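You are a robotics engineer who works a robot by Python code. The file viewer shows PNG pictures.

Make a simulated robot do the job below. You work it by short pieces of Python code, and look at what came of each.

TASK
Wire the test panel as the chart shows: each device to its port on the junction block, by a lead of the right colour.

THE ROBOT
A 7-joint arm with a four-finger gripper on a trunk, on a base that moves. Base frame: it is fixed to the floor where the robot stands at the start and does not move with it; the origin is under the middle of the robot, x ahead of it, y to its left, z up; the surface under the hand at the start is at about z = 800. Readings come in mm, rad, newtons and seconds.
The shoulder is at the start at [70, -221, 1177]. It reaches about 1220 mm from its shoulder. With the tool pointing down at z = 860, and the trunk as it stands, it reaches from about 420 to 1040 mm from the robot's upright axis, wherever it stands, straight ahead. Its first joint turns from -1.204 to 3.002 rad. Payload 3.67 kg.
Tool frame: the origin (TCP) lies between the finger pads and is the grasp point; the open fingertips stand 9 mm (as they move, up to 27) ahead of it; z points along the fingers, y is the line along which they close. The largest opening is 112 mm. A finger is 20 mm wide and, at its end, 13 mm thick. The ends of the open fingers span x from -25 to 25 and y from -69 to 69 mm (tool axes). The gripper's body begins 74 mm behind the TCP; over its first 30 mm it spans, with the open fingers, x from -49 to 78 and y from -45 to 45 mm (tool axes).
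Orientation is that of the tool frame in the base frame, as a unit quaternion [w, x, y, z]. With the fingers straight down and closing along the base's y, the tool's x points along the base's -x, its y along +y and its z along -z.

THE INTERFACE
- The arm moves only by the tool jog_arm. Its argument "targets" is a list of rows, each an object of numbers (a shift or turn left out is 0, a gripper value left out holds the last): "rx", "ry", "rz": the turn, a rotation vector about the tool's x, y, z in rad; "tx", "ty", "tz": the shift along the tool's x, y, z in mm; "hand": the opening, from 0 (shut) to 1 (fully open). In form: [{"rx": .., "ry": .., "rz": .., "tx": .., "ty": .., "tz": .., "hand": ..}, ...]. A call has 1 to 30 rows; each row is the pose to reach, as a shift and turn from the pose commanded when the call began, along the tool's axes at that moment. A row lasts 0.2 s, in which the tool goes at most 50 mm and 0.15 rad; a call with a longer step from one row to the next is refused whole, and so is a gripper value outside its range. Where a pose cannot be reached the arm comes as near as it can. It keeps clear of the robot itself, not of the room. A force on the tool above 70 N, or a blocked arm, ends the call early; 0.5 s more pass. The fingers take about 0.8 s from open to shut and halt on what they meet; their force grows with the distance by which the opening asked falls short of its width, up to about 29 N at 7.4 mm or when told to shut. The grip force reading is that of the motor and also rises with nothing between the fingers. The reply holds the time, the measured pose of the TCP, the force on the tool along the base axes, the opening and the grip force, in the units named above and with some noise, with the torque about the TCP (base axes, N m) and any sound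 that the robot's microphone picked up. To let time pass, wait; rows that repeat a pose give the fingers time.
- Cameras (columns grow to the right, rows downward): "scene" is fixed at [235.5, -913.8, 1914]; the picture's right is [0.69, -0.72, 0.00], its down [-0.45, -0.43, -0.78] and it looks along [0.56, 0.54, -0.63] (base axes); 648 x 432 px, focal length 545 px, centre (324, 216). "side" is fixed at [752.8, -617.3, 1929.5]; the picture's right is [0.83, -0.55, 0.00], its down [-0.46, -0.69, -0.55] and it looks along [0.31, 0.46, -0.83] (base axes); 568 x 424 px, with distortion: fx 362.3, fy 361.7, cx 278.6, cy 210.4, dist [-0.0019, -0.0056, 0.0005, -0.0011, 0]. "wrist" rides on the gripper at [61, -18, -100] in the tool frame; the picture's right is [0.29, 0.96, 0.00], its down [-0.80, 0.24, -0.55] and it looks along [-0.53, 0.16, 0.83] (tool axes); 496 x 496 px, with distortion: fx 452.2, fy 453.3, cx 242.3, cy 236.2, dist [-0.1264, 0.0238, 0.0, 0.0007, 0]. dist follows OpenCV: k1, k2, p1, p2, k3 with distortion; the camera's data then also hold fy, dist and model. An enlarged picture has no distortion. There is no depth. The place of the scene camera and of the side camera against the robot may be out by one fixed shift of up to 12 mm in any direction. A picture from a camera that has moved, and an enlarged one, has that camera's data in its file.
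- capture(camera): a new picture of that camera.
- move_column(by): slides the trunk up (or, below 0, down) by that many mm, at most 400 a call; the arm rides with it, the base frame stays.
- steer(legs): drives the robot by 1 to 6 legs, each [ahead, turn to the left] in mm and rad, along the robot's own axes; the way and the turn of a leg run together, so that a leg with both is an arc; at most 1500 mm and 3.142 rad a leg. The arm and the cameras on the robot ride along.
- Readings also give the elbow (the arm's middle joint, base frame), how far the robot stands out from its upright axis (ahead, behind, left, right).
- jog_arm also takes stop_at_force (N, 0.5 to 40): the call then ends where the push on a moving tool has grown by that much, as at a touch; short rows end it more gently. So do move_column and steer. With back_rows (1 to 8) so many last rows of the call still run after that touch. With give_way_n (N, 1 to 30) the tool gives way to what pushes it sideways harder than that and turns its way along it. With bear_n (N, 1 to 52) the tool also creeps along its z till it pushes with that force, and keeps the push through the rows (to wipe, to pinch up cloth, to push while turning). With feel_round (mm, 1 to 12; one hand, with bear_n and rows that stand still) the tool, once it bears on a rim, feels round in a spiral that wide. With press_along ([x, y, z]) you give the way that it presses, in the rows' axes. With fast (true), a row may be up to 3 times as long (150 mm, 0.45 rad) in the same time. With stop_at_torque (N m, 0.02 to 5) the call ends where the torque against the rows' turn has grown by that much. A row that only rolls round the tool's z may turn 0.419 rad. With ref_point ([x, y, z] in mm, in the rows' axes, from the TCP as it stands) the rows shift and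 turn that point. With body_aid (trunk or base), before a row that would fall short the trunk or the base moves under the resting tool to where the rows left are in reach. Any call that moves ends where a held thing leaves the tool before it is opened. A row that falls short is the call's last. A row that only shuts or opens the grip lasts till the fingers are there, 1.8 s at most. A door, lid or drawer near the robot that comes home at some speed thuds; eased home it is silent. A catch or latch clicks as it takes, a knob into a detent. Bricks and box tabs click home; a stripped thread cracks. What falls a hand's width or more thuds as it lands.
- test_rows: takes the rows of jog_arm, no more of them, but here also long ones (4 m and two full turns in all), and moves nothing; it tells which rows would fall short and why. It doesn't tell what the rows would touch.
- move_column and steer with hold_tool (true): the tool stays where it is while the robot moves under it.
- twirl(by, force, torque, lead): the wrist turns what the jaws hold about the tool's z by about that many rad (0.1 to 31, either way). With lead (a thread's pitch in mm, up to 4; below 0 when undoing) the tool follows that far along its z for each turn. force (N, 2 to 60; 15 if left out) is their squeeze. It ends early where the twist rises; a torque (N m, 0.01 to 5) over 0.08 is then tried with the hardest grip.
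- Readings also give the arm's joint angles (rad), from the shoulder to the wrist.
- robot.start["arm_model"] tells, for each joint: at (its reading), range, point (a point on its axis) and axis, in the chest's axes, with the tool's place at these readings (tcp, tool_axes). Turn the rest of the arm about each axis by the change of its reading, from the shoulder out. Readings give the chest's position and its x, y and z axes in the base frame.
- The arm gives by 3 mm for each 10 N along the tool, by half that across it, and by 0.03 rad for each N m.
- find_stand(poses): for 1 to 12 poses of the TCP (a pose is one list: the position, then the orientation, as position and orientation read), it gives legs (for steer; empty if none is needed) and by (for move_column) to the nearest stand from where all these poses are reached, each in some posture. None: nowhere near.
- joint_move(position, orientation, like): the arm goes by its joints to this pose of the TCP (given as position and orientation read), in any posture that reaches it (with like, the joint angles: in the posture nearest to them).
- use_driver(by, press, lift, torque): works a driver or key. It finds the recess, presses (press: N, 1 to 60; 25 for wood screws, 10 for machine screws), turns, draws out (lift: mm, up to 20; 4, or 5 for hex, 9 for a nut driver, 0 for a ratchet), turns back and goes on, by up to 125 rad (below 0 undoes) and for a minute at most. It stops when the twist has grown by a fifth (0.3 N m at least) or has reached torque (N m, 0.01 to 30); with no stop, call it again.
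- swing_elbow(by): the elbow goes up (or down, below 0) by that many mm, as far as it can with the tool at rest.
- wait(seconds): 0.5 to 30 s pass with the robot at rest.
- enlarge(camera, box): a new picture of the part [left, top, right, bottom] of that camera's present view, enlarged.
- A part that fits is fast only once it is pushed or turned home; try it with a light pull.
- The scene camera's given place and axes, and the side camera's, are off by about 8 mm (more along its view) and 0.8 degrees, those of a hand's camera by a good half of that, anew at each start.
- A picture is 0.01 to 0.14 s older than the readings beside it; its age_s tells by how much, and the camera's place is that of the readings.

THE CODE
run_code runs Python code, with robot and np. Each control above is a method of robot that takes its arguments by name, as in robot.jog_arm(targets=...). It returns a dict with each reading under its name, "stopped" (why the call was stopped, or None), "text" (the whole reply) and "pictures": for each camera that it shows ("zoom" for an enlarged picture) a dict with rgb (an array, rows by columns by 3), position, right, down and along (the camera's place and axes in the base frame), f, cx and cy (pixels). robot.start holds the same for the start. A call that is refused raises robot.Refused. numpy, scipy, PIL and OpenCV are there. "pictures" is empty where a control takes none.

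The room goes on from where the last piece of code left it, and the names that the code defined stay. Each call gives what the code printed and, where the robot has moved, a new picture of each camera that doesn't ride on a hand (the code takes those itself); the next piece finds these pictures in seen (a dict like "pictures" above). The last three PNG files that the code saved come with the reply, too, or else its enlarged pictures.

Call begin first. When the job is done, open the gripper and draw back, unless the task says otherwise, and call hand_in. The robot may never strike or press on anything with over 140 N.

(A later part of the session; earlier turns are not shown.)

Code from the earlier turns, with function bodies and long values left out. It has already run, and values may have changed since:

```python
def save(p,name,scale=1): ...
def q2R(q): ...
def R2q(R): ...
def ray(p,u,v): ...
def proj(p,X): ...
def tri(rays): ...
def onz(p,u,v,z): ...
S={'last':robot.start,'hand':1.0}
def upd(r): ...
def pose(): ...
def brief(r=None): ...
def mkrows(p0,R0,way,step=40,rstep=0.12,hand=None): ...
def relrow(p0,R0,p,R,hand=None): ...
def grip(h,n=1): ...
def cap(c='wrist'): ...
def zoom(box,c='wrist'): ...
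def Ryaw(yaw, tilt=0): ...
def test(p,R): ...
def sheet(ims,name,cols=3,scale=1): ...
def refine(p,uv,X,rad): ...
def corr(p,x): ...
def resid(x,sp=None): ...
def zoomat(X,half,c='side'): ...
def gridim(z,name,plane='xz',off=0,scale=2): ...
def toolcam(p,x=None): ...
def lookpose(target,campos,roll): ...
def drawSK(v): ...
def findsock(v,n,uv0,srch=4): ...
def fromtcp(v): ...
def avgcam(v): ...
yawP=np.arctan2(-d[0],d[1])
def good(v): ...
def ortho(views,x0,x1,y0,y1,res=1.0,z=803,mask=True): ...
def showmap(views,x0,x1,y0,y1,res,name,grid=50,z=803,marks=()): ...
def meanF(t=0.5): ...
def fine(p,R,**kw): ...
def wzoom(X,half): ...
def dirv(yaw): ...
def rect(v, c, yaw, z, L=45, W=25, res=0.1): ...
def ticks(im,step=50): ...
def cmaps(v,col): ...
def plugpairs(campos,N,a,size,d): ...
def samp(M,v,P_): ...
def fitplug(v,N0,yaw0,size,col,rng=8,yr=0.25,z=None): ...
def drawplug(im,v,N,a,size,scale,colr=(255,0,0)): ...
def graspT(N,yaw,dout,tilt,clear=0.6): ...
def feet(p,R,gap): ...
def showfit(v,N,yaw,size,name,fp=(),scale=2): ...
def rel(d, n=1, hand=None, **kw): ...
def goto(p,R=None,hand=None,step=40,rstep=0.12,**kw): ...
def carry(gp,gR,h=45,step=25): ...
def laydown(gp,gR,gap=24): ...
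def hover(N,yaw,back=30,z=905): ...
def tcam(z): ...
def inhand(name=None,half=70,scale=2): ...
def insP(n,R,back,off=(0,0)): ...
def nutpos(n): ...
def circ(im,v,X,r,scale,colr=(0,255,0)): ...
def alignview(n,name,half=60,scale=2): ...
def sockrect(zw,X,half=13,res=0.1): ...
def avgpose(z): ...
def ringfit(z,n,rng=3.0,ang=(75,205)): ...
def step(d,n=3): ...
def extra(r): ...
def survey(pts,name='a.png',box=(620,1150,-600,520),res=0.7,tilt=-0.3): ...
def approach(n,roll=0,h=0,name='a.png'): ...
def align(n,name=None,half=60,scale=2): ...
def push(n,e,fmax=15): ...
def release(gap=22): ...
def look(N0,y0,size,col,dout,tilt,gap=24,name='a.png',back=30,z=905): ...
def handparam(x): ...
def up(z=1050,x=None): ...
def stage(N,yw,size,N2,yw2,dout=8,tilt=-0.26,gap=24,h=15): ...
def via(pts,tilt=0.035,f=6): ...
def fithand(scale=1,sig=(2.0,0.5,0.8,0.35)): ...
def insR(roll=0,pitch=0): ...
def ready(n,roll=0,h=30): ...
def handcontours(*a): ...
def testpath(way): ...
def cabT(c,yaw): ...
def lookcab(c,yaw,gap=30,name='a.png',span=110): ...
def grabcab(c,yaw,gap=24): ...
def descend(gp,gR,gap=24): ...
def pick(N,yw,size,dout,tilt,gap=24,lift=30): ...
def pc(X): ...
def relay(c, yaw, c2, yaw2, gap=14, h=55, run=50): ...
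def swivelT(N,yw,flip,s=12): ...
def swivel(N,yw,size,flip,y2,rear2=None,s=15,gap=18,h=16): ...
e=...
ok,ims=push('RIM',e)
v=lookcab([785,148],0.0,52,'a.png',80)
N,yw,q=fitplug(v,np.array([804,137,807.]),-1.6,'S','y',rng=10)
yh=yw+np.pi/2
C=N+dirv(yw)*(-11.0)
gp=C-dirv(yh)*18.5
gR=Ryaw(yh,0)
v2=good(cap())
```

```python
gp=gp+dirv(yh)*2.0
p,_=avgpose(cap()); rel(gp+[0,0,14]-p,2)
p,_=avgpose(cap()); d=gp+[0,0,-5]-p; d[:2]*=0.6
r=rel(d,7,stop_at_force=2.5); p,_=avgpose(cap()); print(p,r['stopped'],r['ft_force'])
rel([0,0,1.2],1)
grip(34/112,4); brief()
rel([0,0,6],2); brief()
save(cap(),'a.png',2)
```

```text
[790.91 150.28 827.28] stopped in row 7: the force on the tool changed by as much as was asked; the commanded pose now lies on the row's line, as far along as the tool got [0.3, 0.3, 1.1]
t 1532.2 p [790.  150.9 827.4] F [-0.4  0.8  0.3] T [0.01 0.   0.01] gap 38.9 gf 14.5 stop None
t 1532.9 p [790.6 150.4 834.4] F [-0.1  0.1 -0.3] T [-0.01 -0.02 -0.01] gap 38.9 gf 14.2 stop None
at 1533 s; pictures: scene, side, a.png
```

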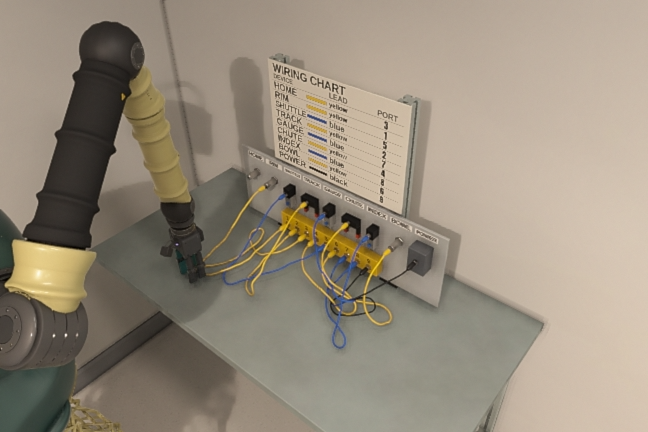

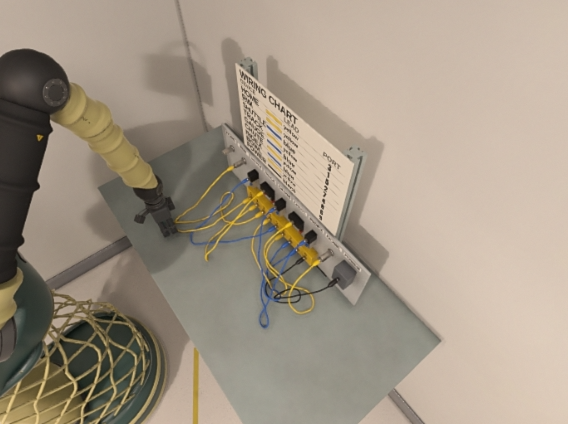

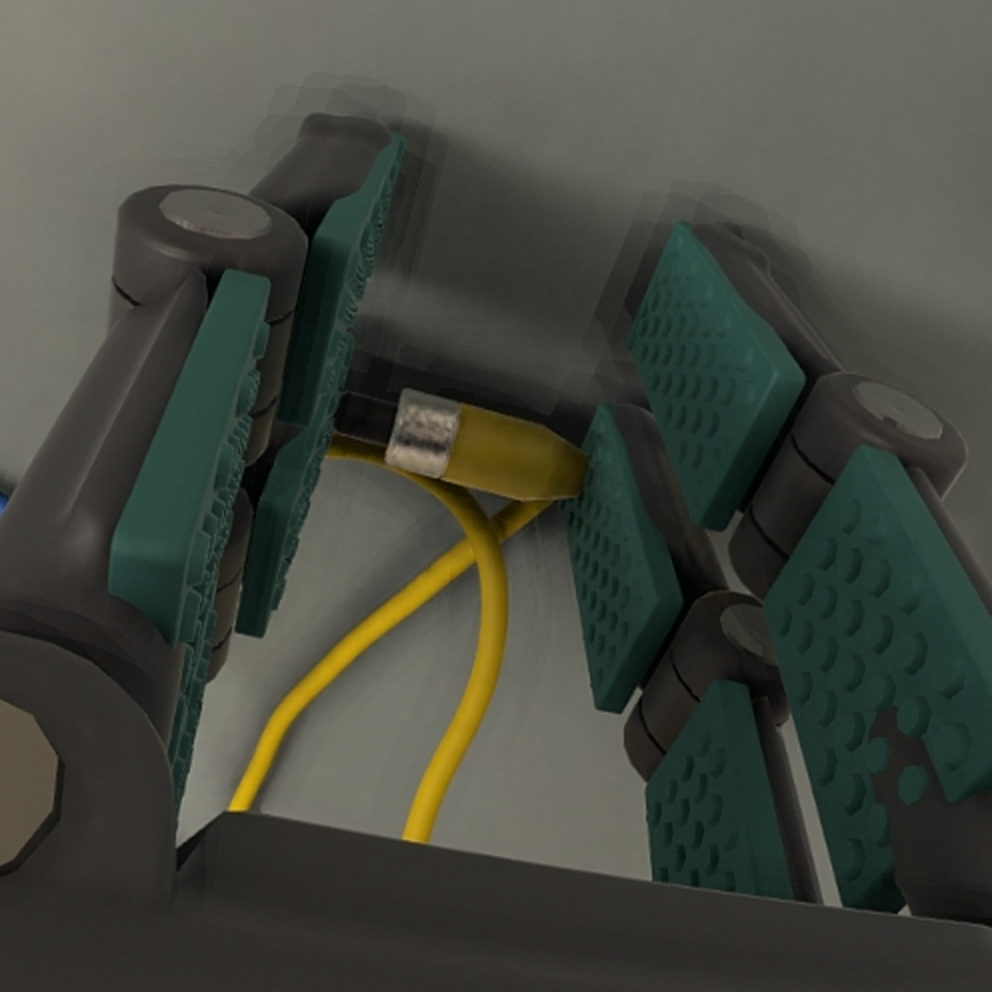

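```python
pts=[([772,185,833],-0.35),([790,255,834],-0.9),([835,305,834],-1.5)]
print(testpath([(p,Ryaw(y,0)) for p,y in pts]))
via(pts,tilt=0,f=4); print(S['last']['joint angles'],S['last']['elbow'])
z1=zoomat([900,220,805],55,'side'); sheet([z1,cap()],'a.png',2)
```

```text
every row is in reach
t 1542.2 p [833.1 306.  834.4] F [0.1 0.3 0.6] T [0.   0.   0.01] gap 38.9 gf 13.9 stop None
[2.281, -0.304, 0.384, 1.831, -0.264, -0.426, 2.436] [689.4, 129.3, 1479.6]
at 1542 s; pictures: scene, side, a.png
```

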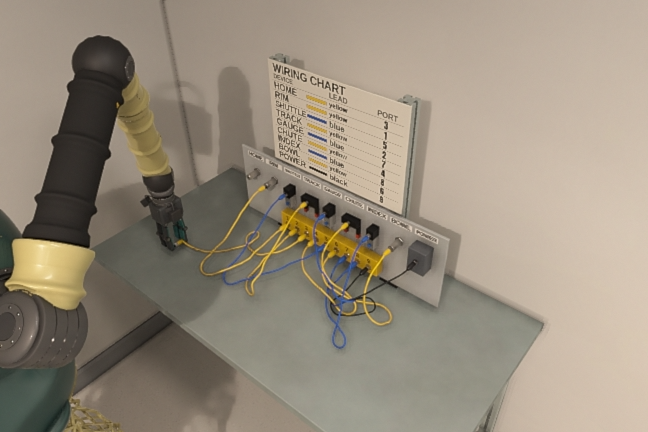

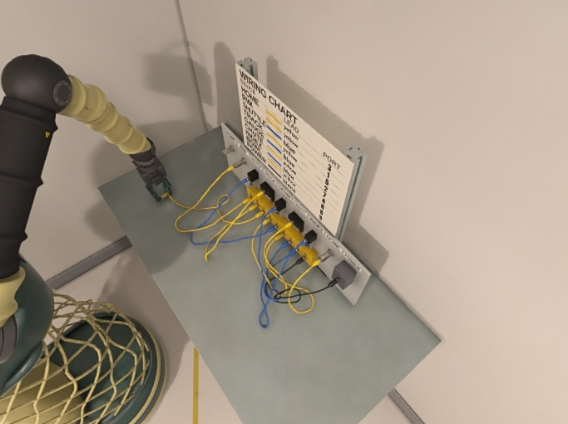

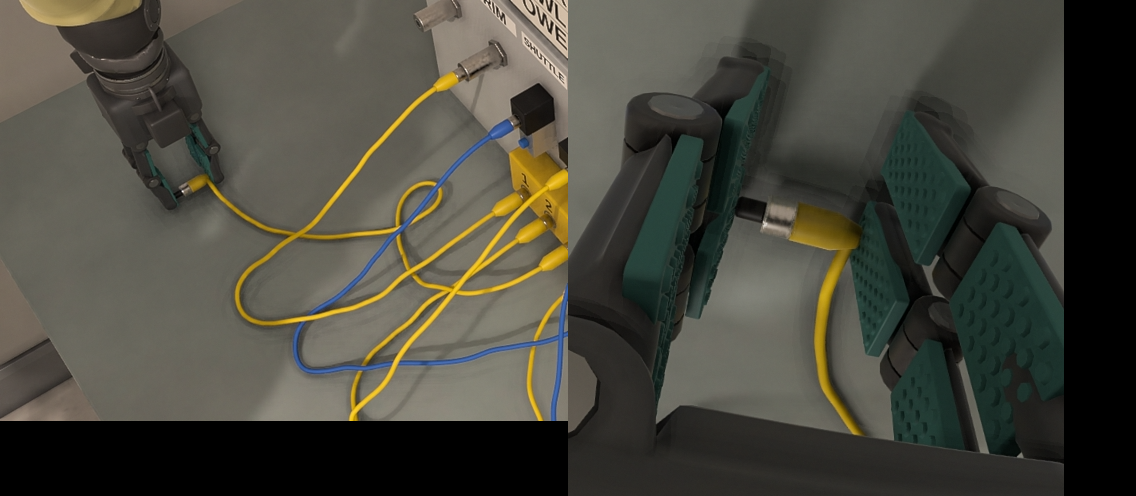

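```python
via([([862,312,834],-1.5)],tilt=0,f=4)
r=goto([862,312,824],Ryaw(-1.5,0),step=3,stop_at_force=2.5); brief()
grip(48/112,3); rel([0,0,60],6); brief()
goto([850,300,940],Ryaw(0,0),hand=70/112)
v=lookcab([860,290],0.0,22,'a.png',100)
N,yw,q=fitplug(v,np.array([852,291,807.]),-3.07,'S','y',rng=14); print(N,yw,q)
```

```text
t 1544.0 p [863.  310.2 835.5] F [ 0.6  0.7 -0.2] T [-0.01  0.02  0.01] gap 38.9 gf 14.0 stop None
t 1545.5 p [863.3 311.6 827. ] F [-0.7  0.1  1.8] T [ 0.02 -0.04 -0.01] gap 38.9 gf 14.3 stop stopped in row 4: the force on the tool changed by as much as was asked; the commanded pose now lies on the row's line, as far along as the tool got
t 1548.7 p [864.  312.1 886.4] F [ 0.4 -0.1 -0.2] T [ 0.02 -0.02  0.  ] gap 48.1 gf 0.1 stop None
[851.64 294.42 806.2 ] -3.0654291199779555 0.6591585438953622
at 1553 s; pictures: scene, side, a.png
```

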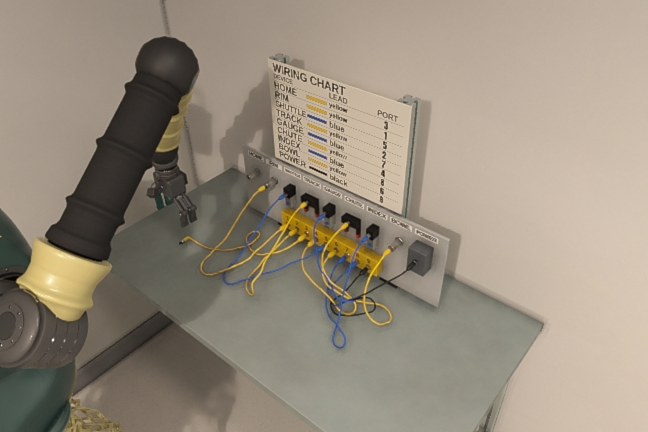

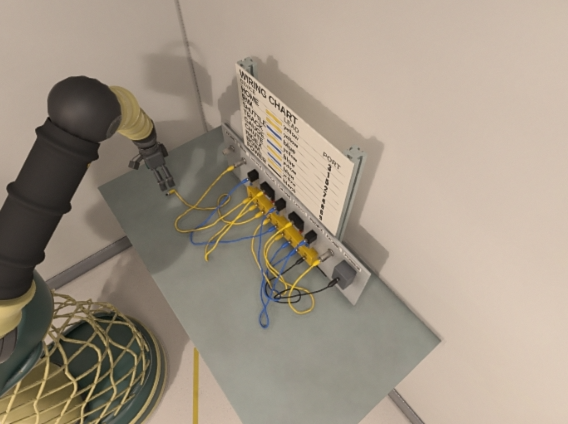

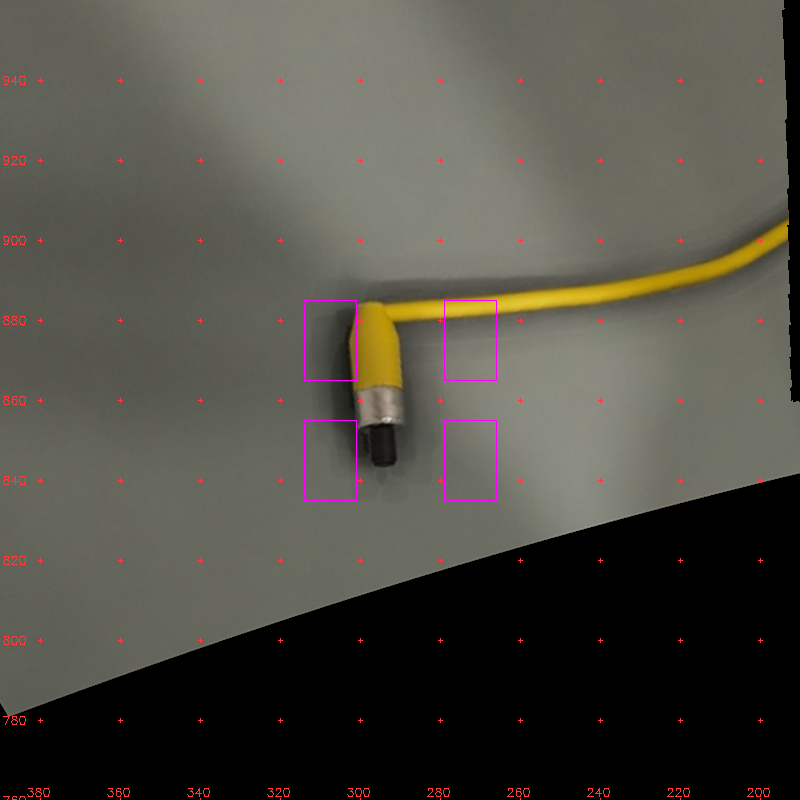

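```python
y2=1.66-2*np.pi
print(testpath([swivelT(N,yw,1,10),swivelT(N-dirv(yw)*30+dirv(y2)*30,y2,1,10)]))
Ni=swivel(N,yw,'S',1,y2,None,s=10,gap=20,h=8); print(Ni)
if Ni is not None:
    rel([0,0,70],3)
    goto([870,310,960],Ryaw(0,0),hand=70/112)
    print(testpath([([875,290,950],Ryaw(1.66,0)),graspT(Ni,1.66,10,0.02)]))
    goto([878,290,950],Ryaw(1.66,0))
    N,yw=look(Ni,1.66,'S','y',10,0.02,26,back=45)
```

```text
every row is in reach
down: off [-0.71  0.17 -0.13] F [0.1, -0.2, 0.2] touch
t 1558.4 p [841.4 293.9 827.4] F [ 0.1 -0.2  1.1] T [ 0.01 -0.04 -0.01] gap 11.5 gf 28.8 stop None
lay: off [-1.86 -0.27 -0.8 ] [0.5, -0.4, 0.3] 11.5
[879.15 326.91 806.2 ]
every row is in reach
plug [877.43 325.35 806.2 ] 1.693 q 0.77 [2.044, 0.229, 0.864, 1.792, -1.157, -0.946, -0.175]
at 1579 s; pictures: scene, side, a.png
```

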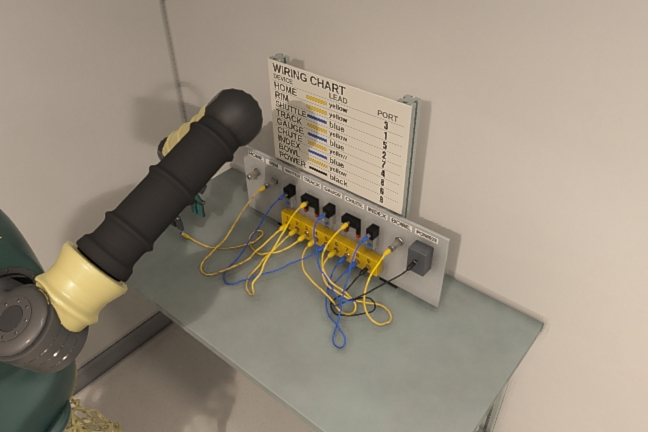

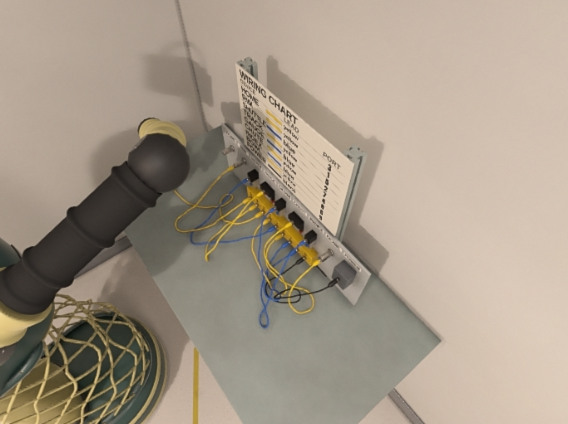

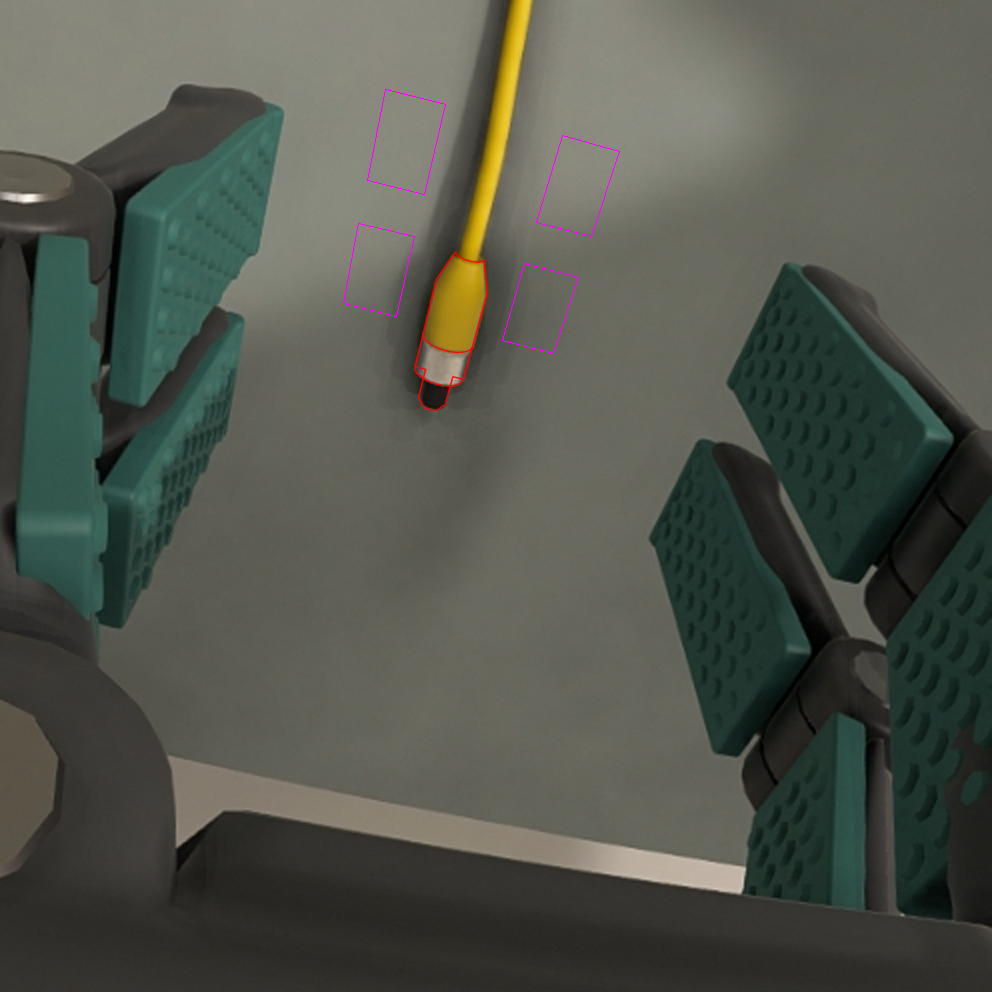

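```python
print(S['last']['elbow'])
if pick(N,yw,'S',10,0.02,gap=24,lift=45):
    via([([885,275,950],1.0),([900,230,1010],0.2)],tilt=0.02)
print(S['last']['elbow'],S['last']['joint angles'])
```

```text
[816.1, -111.2, 1396.3]
down: off [-0.42  0.02 -0.61] F [-1.0, -0.3, 2.3] touch
t 1583.3 p [881.7 290.1 827.4] F [-0.4 -0.1 -0.2] T [0.01 0.   0.02] gap 11.4 gf 29.0 stop None
t 1584.9 p [881.3 289.5 871.9] F [ 0.3  0.9 -0.2] T [ 0.03 -0.02  0.02] gap 11.4 gf 28.8 stop None
t 1592.2 p [ 901.1  228.3 1009.4] F [ 0.5  0.4 -0.2] T [-0.02 -0.01 -0.03] gap 11.4 gf 29.1 stop None
[738.8, -122.4, 1517.8] [2.334, 0.209, 0.679, 1.843, -0.841, -0.876, 1.031]
at 1592 s; pictures: scene, side
```

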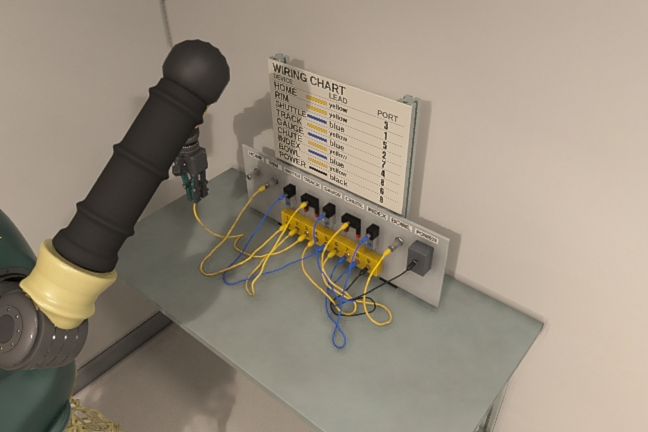

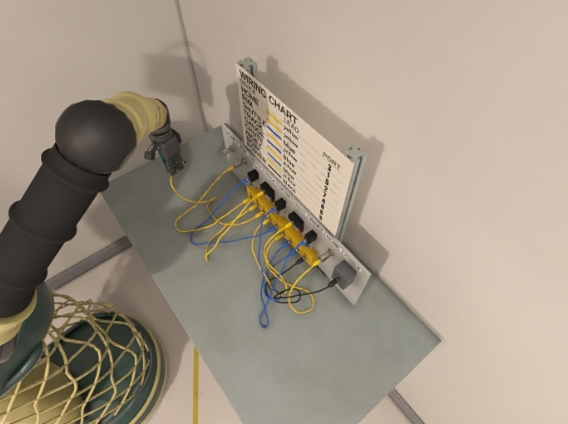

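```python
upd(robot.swing_elbow(by=50)); print(S['last']['elbow']); brief()
if via([([960,205,1010],0.0)],tilt=0.02):
    e=ready('HOME',0,0); print(e)
```

```text
[684.6, -46.5, 1558.8]
t 1593.5 p [ 900.9  230.7 1009.5] F [-0.1  0.  -0.3] T [ 0.01 -0.01  0.  ] gap 11.4 gf 28.6 stop None
t 1596.6 p [ 958.5  203.6 1008.5] F [ 0.6 -1.1  0. ] T [-0.04  0.   -0.03] gap 11.4 gf 29.0 stop None
F [ 0.04 -0.05 -0.07] [-13.97  -0.18  -0.39] [2.309, 0.066, 0.422, 1.569, -0.48, -0.841, 0.737]
in hand [ 0.78 -0.37 -0.39  0.  ] [-35.81  -0.19  22.02] [-99.97   1.12   2.  ] -2.44
socket vs model [-0.   -0.19  0.22] nose->socket [4.23 0.89 0.69] q 2.18
[4.23 0.89 0.69]
at 1601 s; pictures: scene, side, a.png
```

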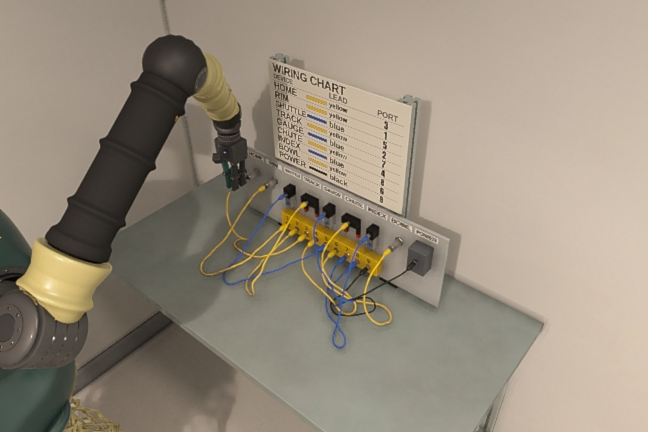

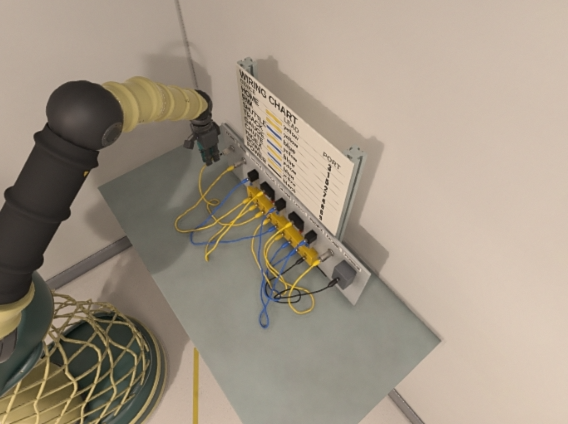

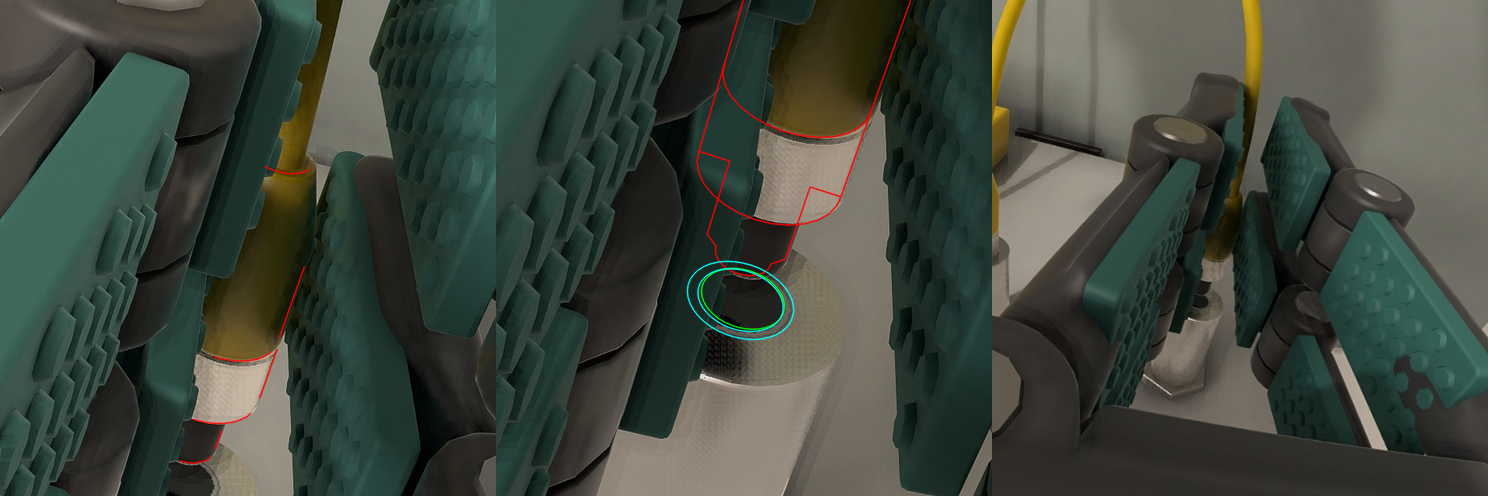

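```python
ok,ims=push('HOME',e); sheet(ims,'b.png',3)
if ok:
    release(20)
    goto([920,205,1090],Ryaw(0,0),hand=1)
    goto([800,260,1160],Ryaw(0,0),hand=1); brief()
    z1=zoomat([1080,-80,930],85,'scene'); save(z1,'a.png',2)
```

```text
socket vs model [-0.    0.76  0.62] nose->socket [ 3.84 -0.78 -0.42] q 2.01
-10.4:0/-0/-0 | -9.5:0/-0/0 | -7.2:-2/-1/-0 | -5.9:-3/-2/0 | -5.8:-5/-2/-1 | -3.6:-7/-3/1 | -3.2:-10/-3/1 | -2.7:-12/-1/1 | -1.3:-9/-0/1 | 0.5:-10/0/2 snap | 0.6:-13/-0/2
pull 0.6:-9/-0/-1 | 0.6:-5/0/-1 | 0.6:2/1/-2 | 0.6:5/2/-3
held True [-1.85  1.64 -1.24]
t 1618.9 p [ 995.6  207.2 1054.3] F [ 0.9 -0.5 -0.9] T [0.   0.03 0.  ] gap 19.9 gf 0.1 stop None
t 1621.3 p [ 800.4  258.8 1158.6] F [ 0.5 -0.5  0.4] T [ 0.   -0.01 -0.02] gap 111.8 gf 0.0 stop None
at 1621 s; pictures: scene, side, b.png, a.png
```

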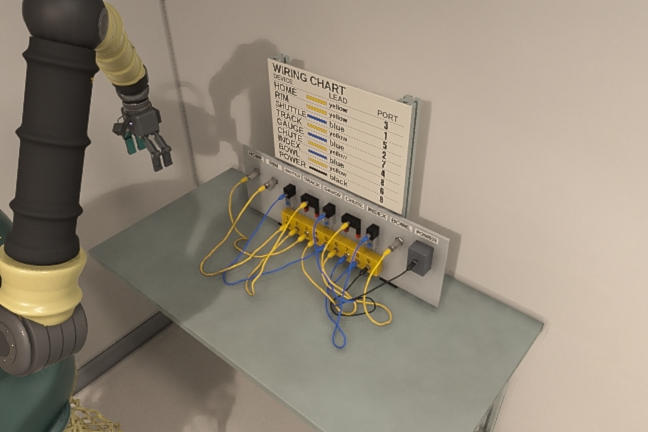

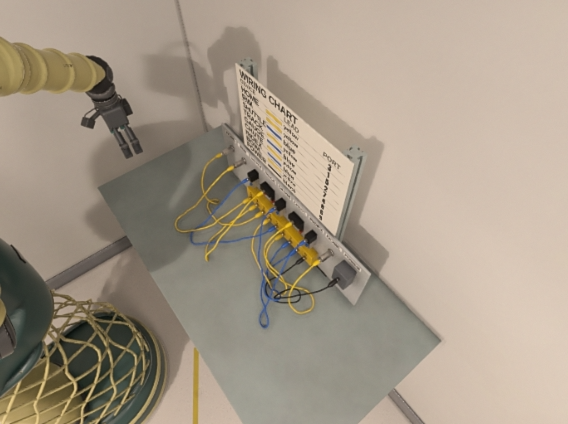

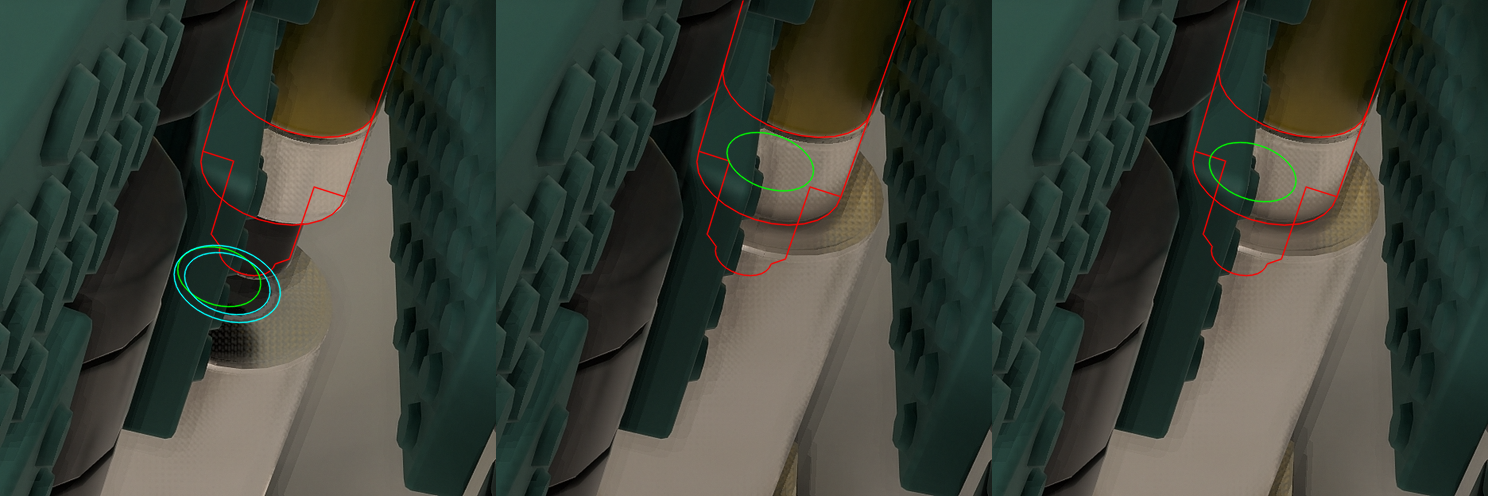

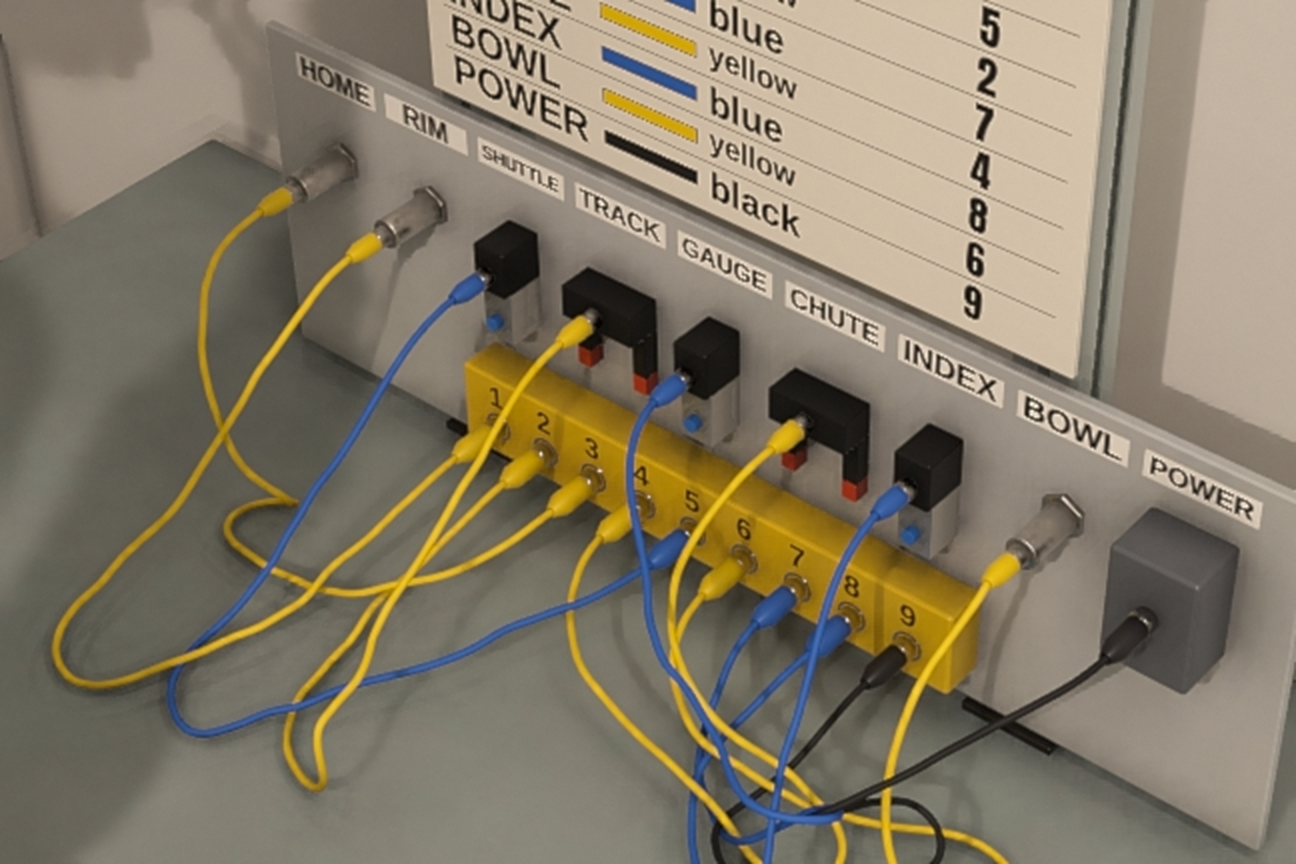

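```python
z1=zoom([255,50,435,220],'scene'); save(z1,'a.png',1.6)
z2=zoom([280,200,440,360],'scene'); save(z2,'b.png',2.2)
z3=zoom([230,190,370,340],'side'); save(z3,'c.png',2.2)
```

```text
at 1621 s; pictures: a.png, b.png, c.png
```

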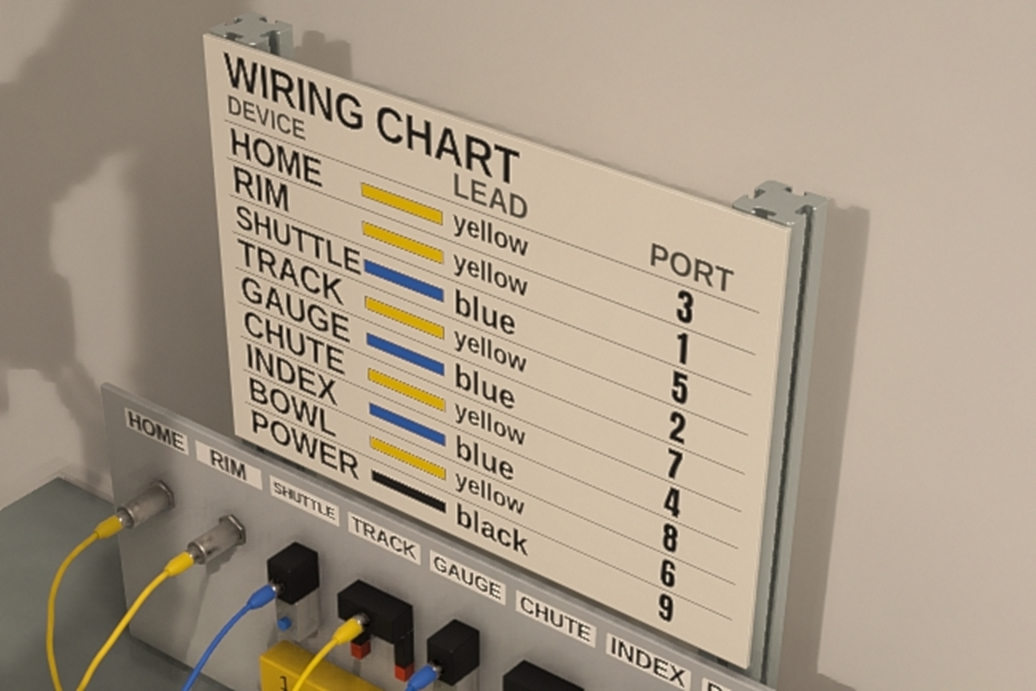

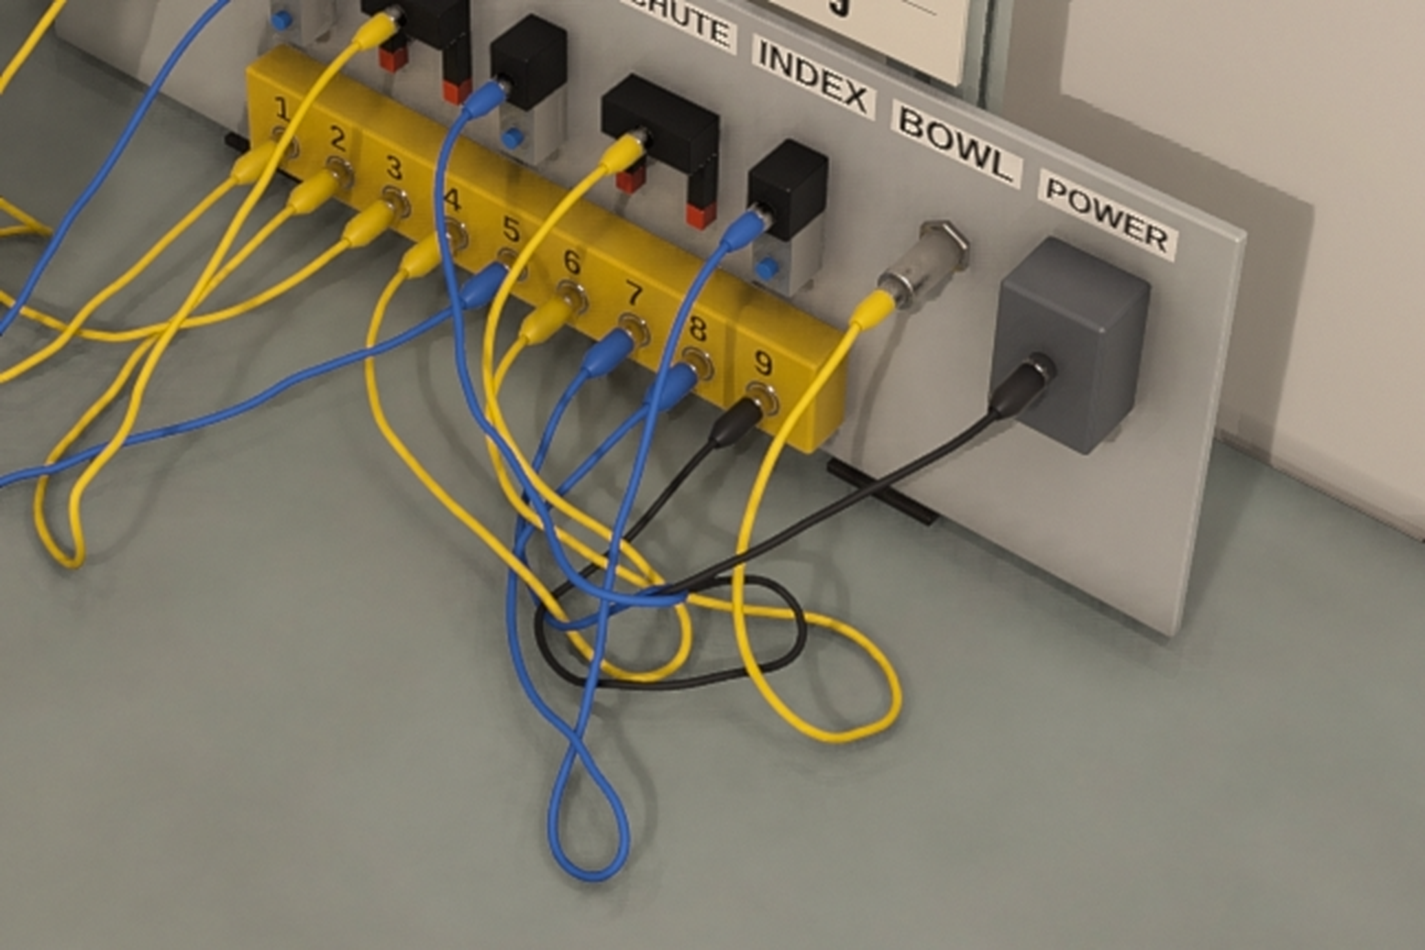

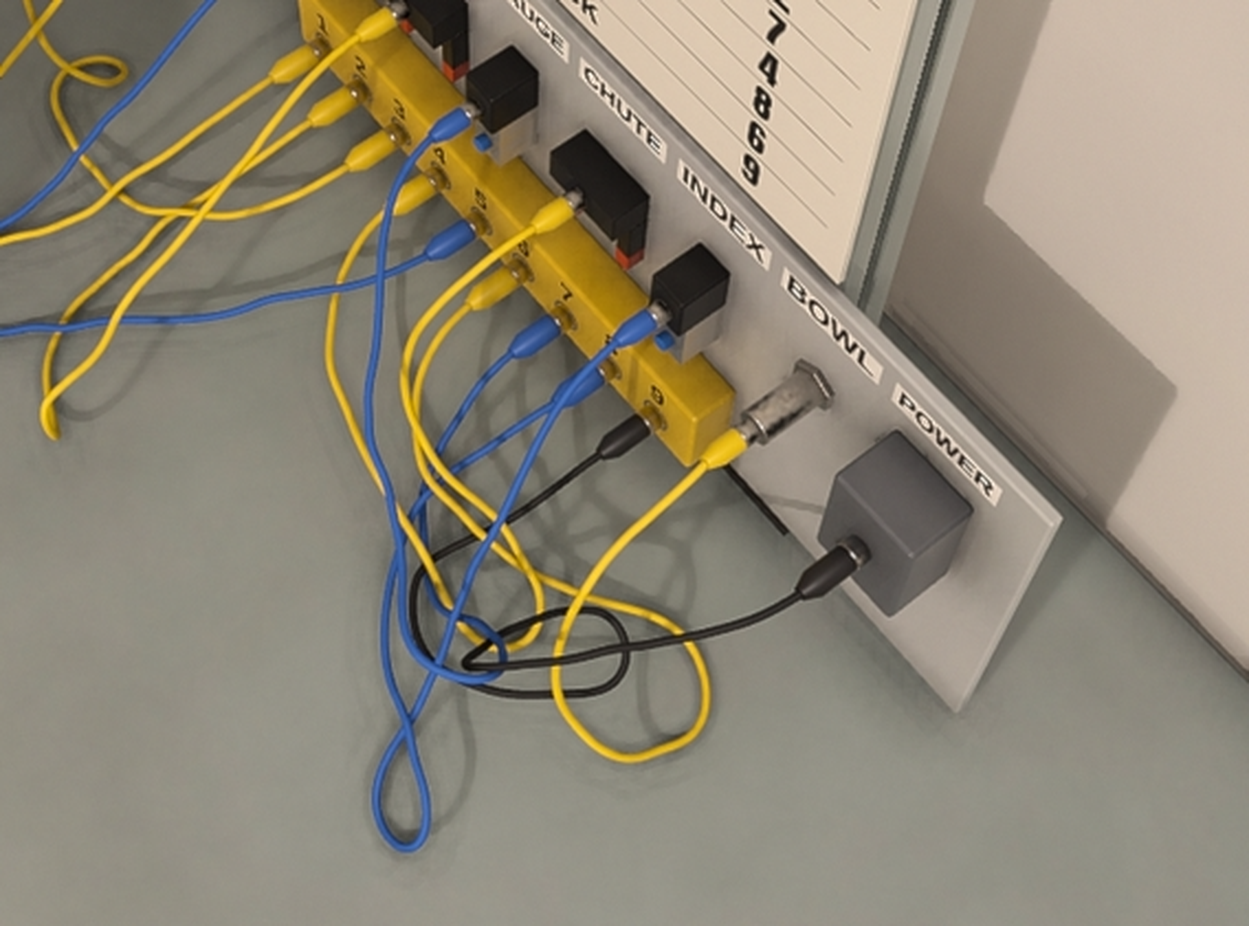

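```python
ims=[]
for y in [170,30,-110,-250,-380]:
    x=960-(y-0)*0.0624
    goto([x,y,1075],Ryaw(yawP,0.0),hand=1); upd(robot.wait(seconds=0.5)); ims.append(good(cap()))
goto([880,-250,1100],Ryaw(0,-0.35),hand=1); upd(robot.wait(seconds=0.5)); vv=good(cap())
sheet([np.rot90(np.asarray(i['rgb']),2) for i in ims[:3]],'a.png',3,1.3)
sheet([np.rot90(np.asarray(i['rgb']),2) for i in ims[3:]],'b.png',2,1.5)
save({'rgb':np.rot90(np.asarray(vv['rgb']),2)},'c.png',2); brief()
```

```text
t 1632.2 p [ 878.4 -248.3 1098.6] F [-0.4  0.  -0.4] T [ 0.    0.   -0.01] gap 111.8 gf 0.1 stop None
at 1632 s; pictures: scene, side, a.png, b.png, c.png
```

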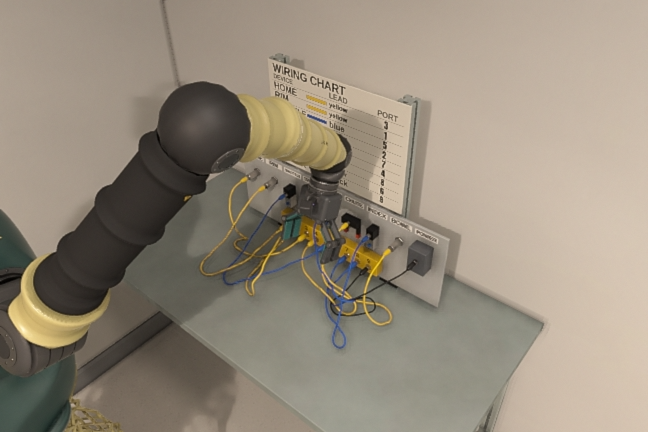

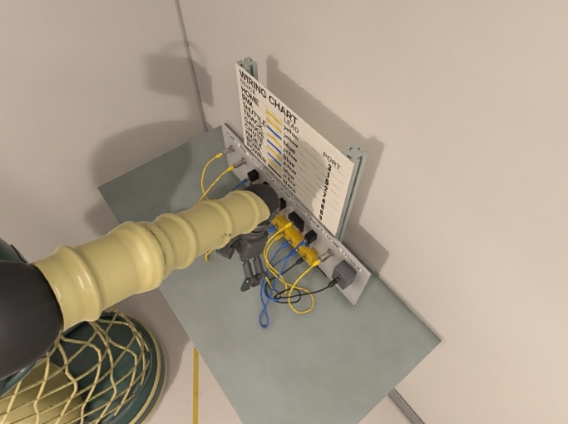

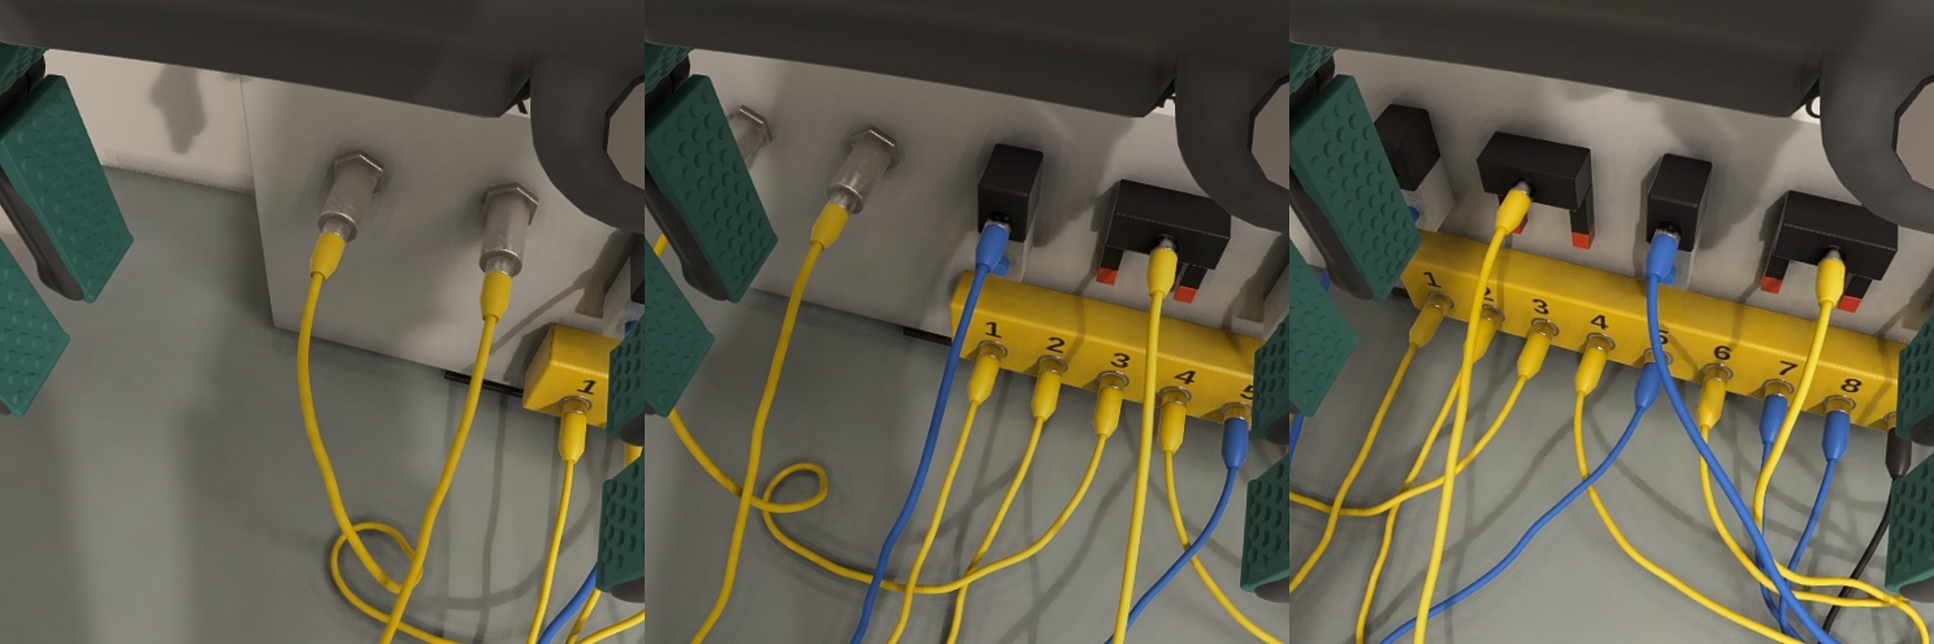

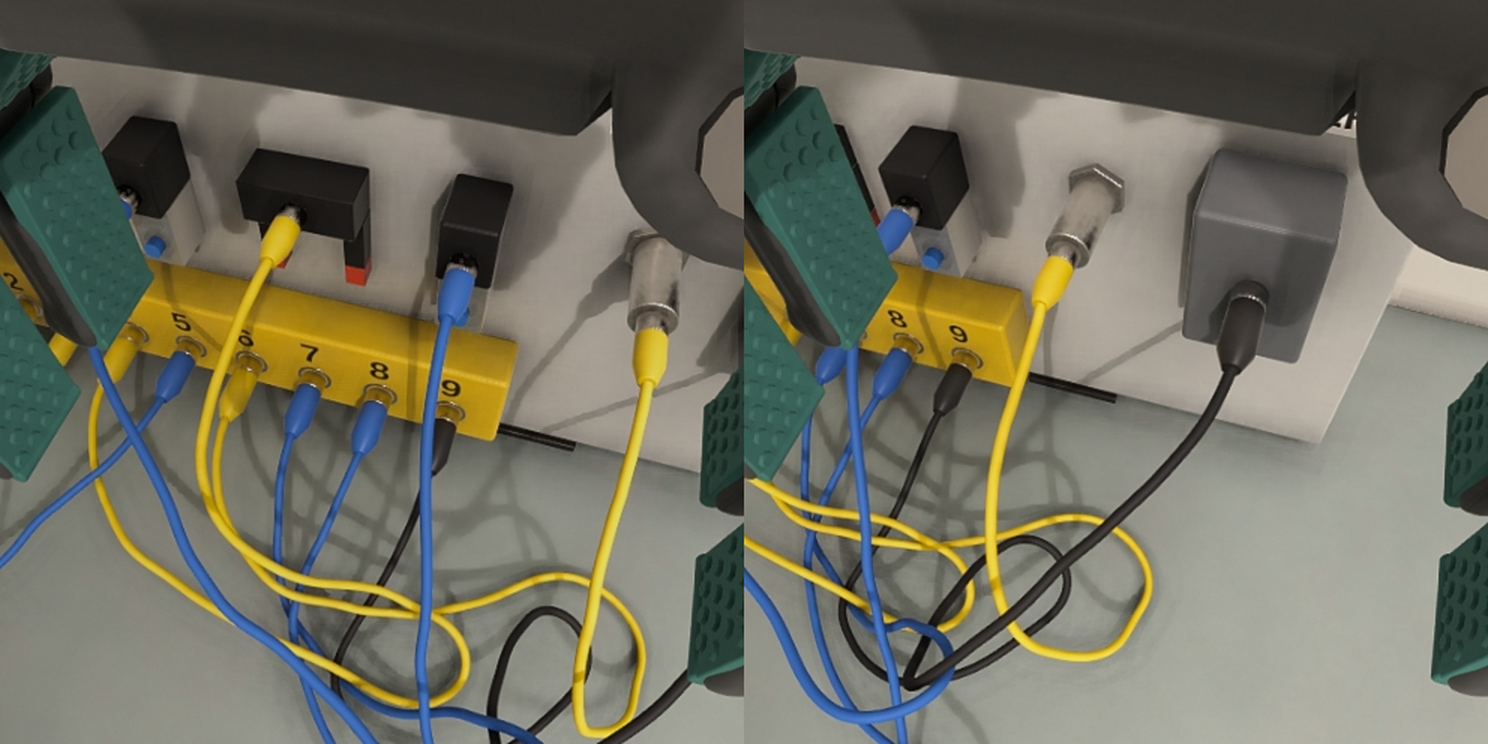

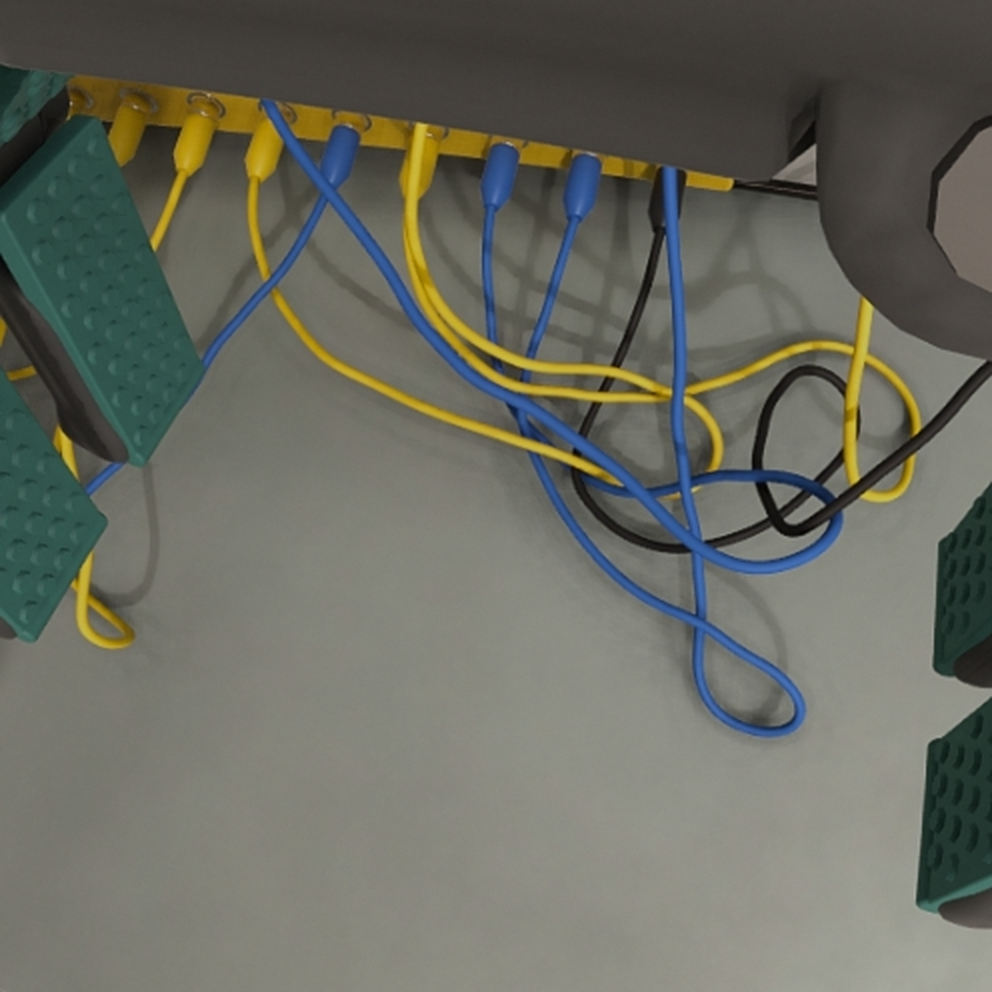

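```python
goto([780,-60,1150],Ryaw(0,0),hand=1)
goto([720,200,1160],Ryaw(0,0),hand=1)
upd(robot.wait(seconds=3)); brief(); print(S['last'].get('heard'))
z1=zoom([185,130,455,360],'scene'); save(z1,'a.png',2)
```

```text
t 1639.0 p [ 721.6  203.4 1161. ] F [ 0.1 -0.5  0.6] T [-0.02 -0.03  0.02] gap 111.8 gf 0.0 stop None
None
at 1639 s; pictures: scene, side, a.png
```

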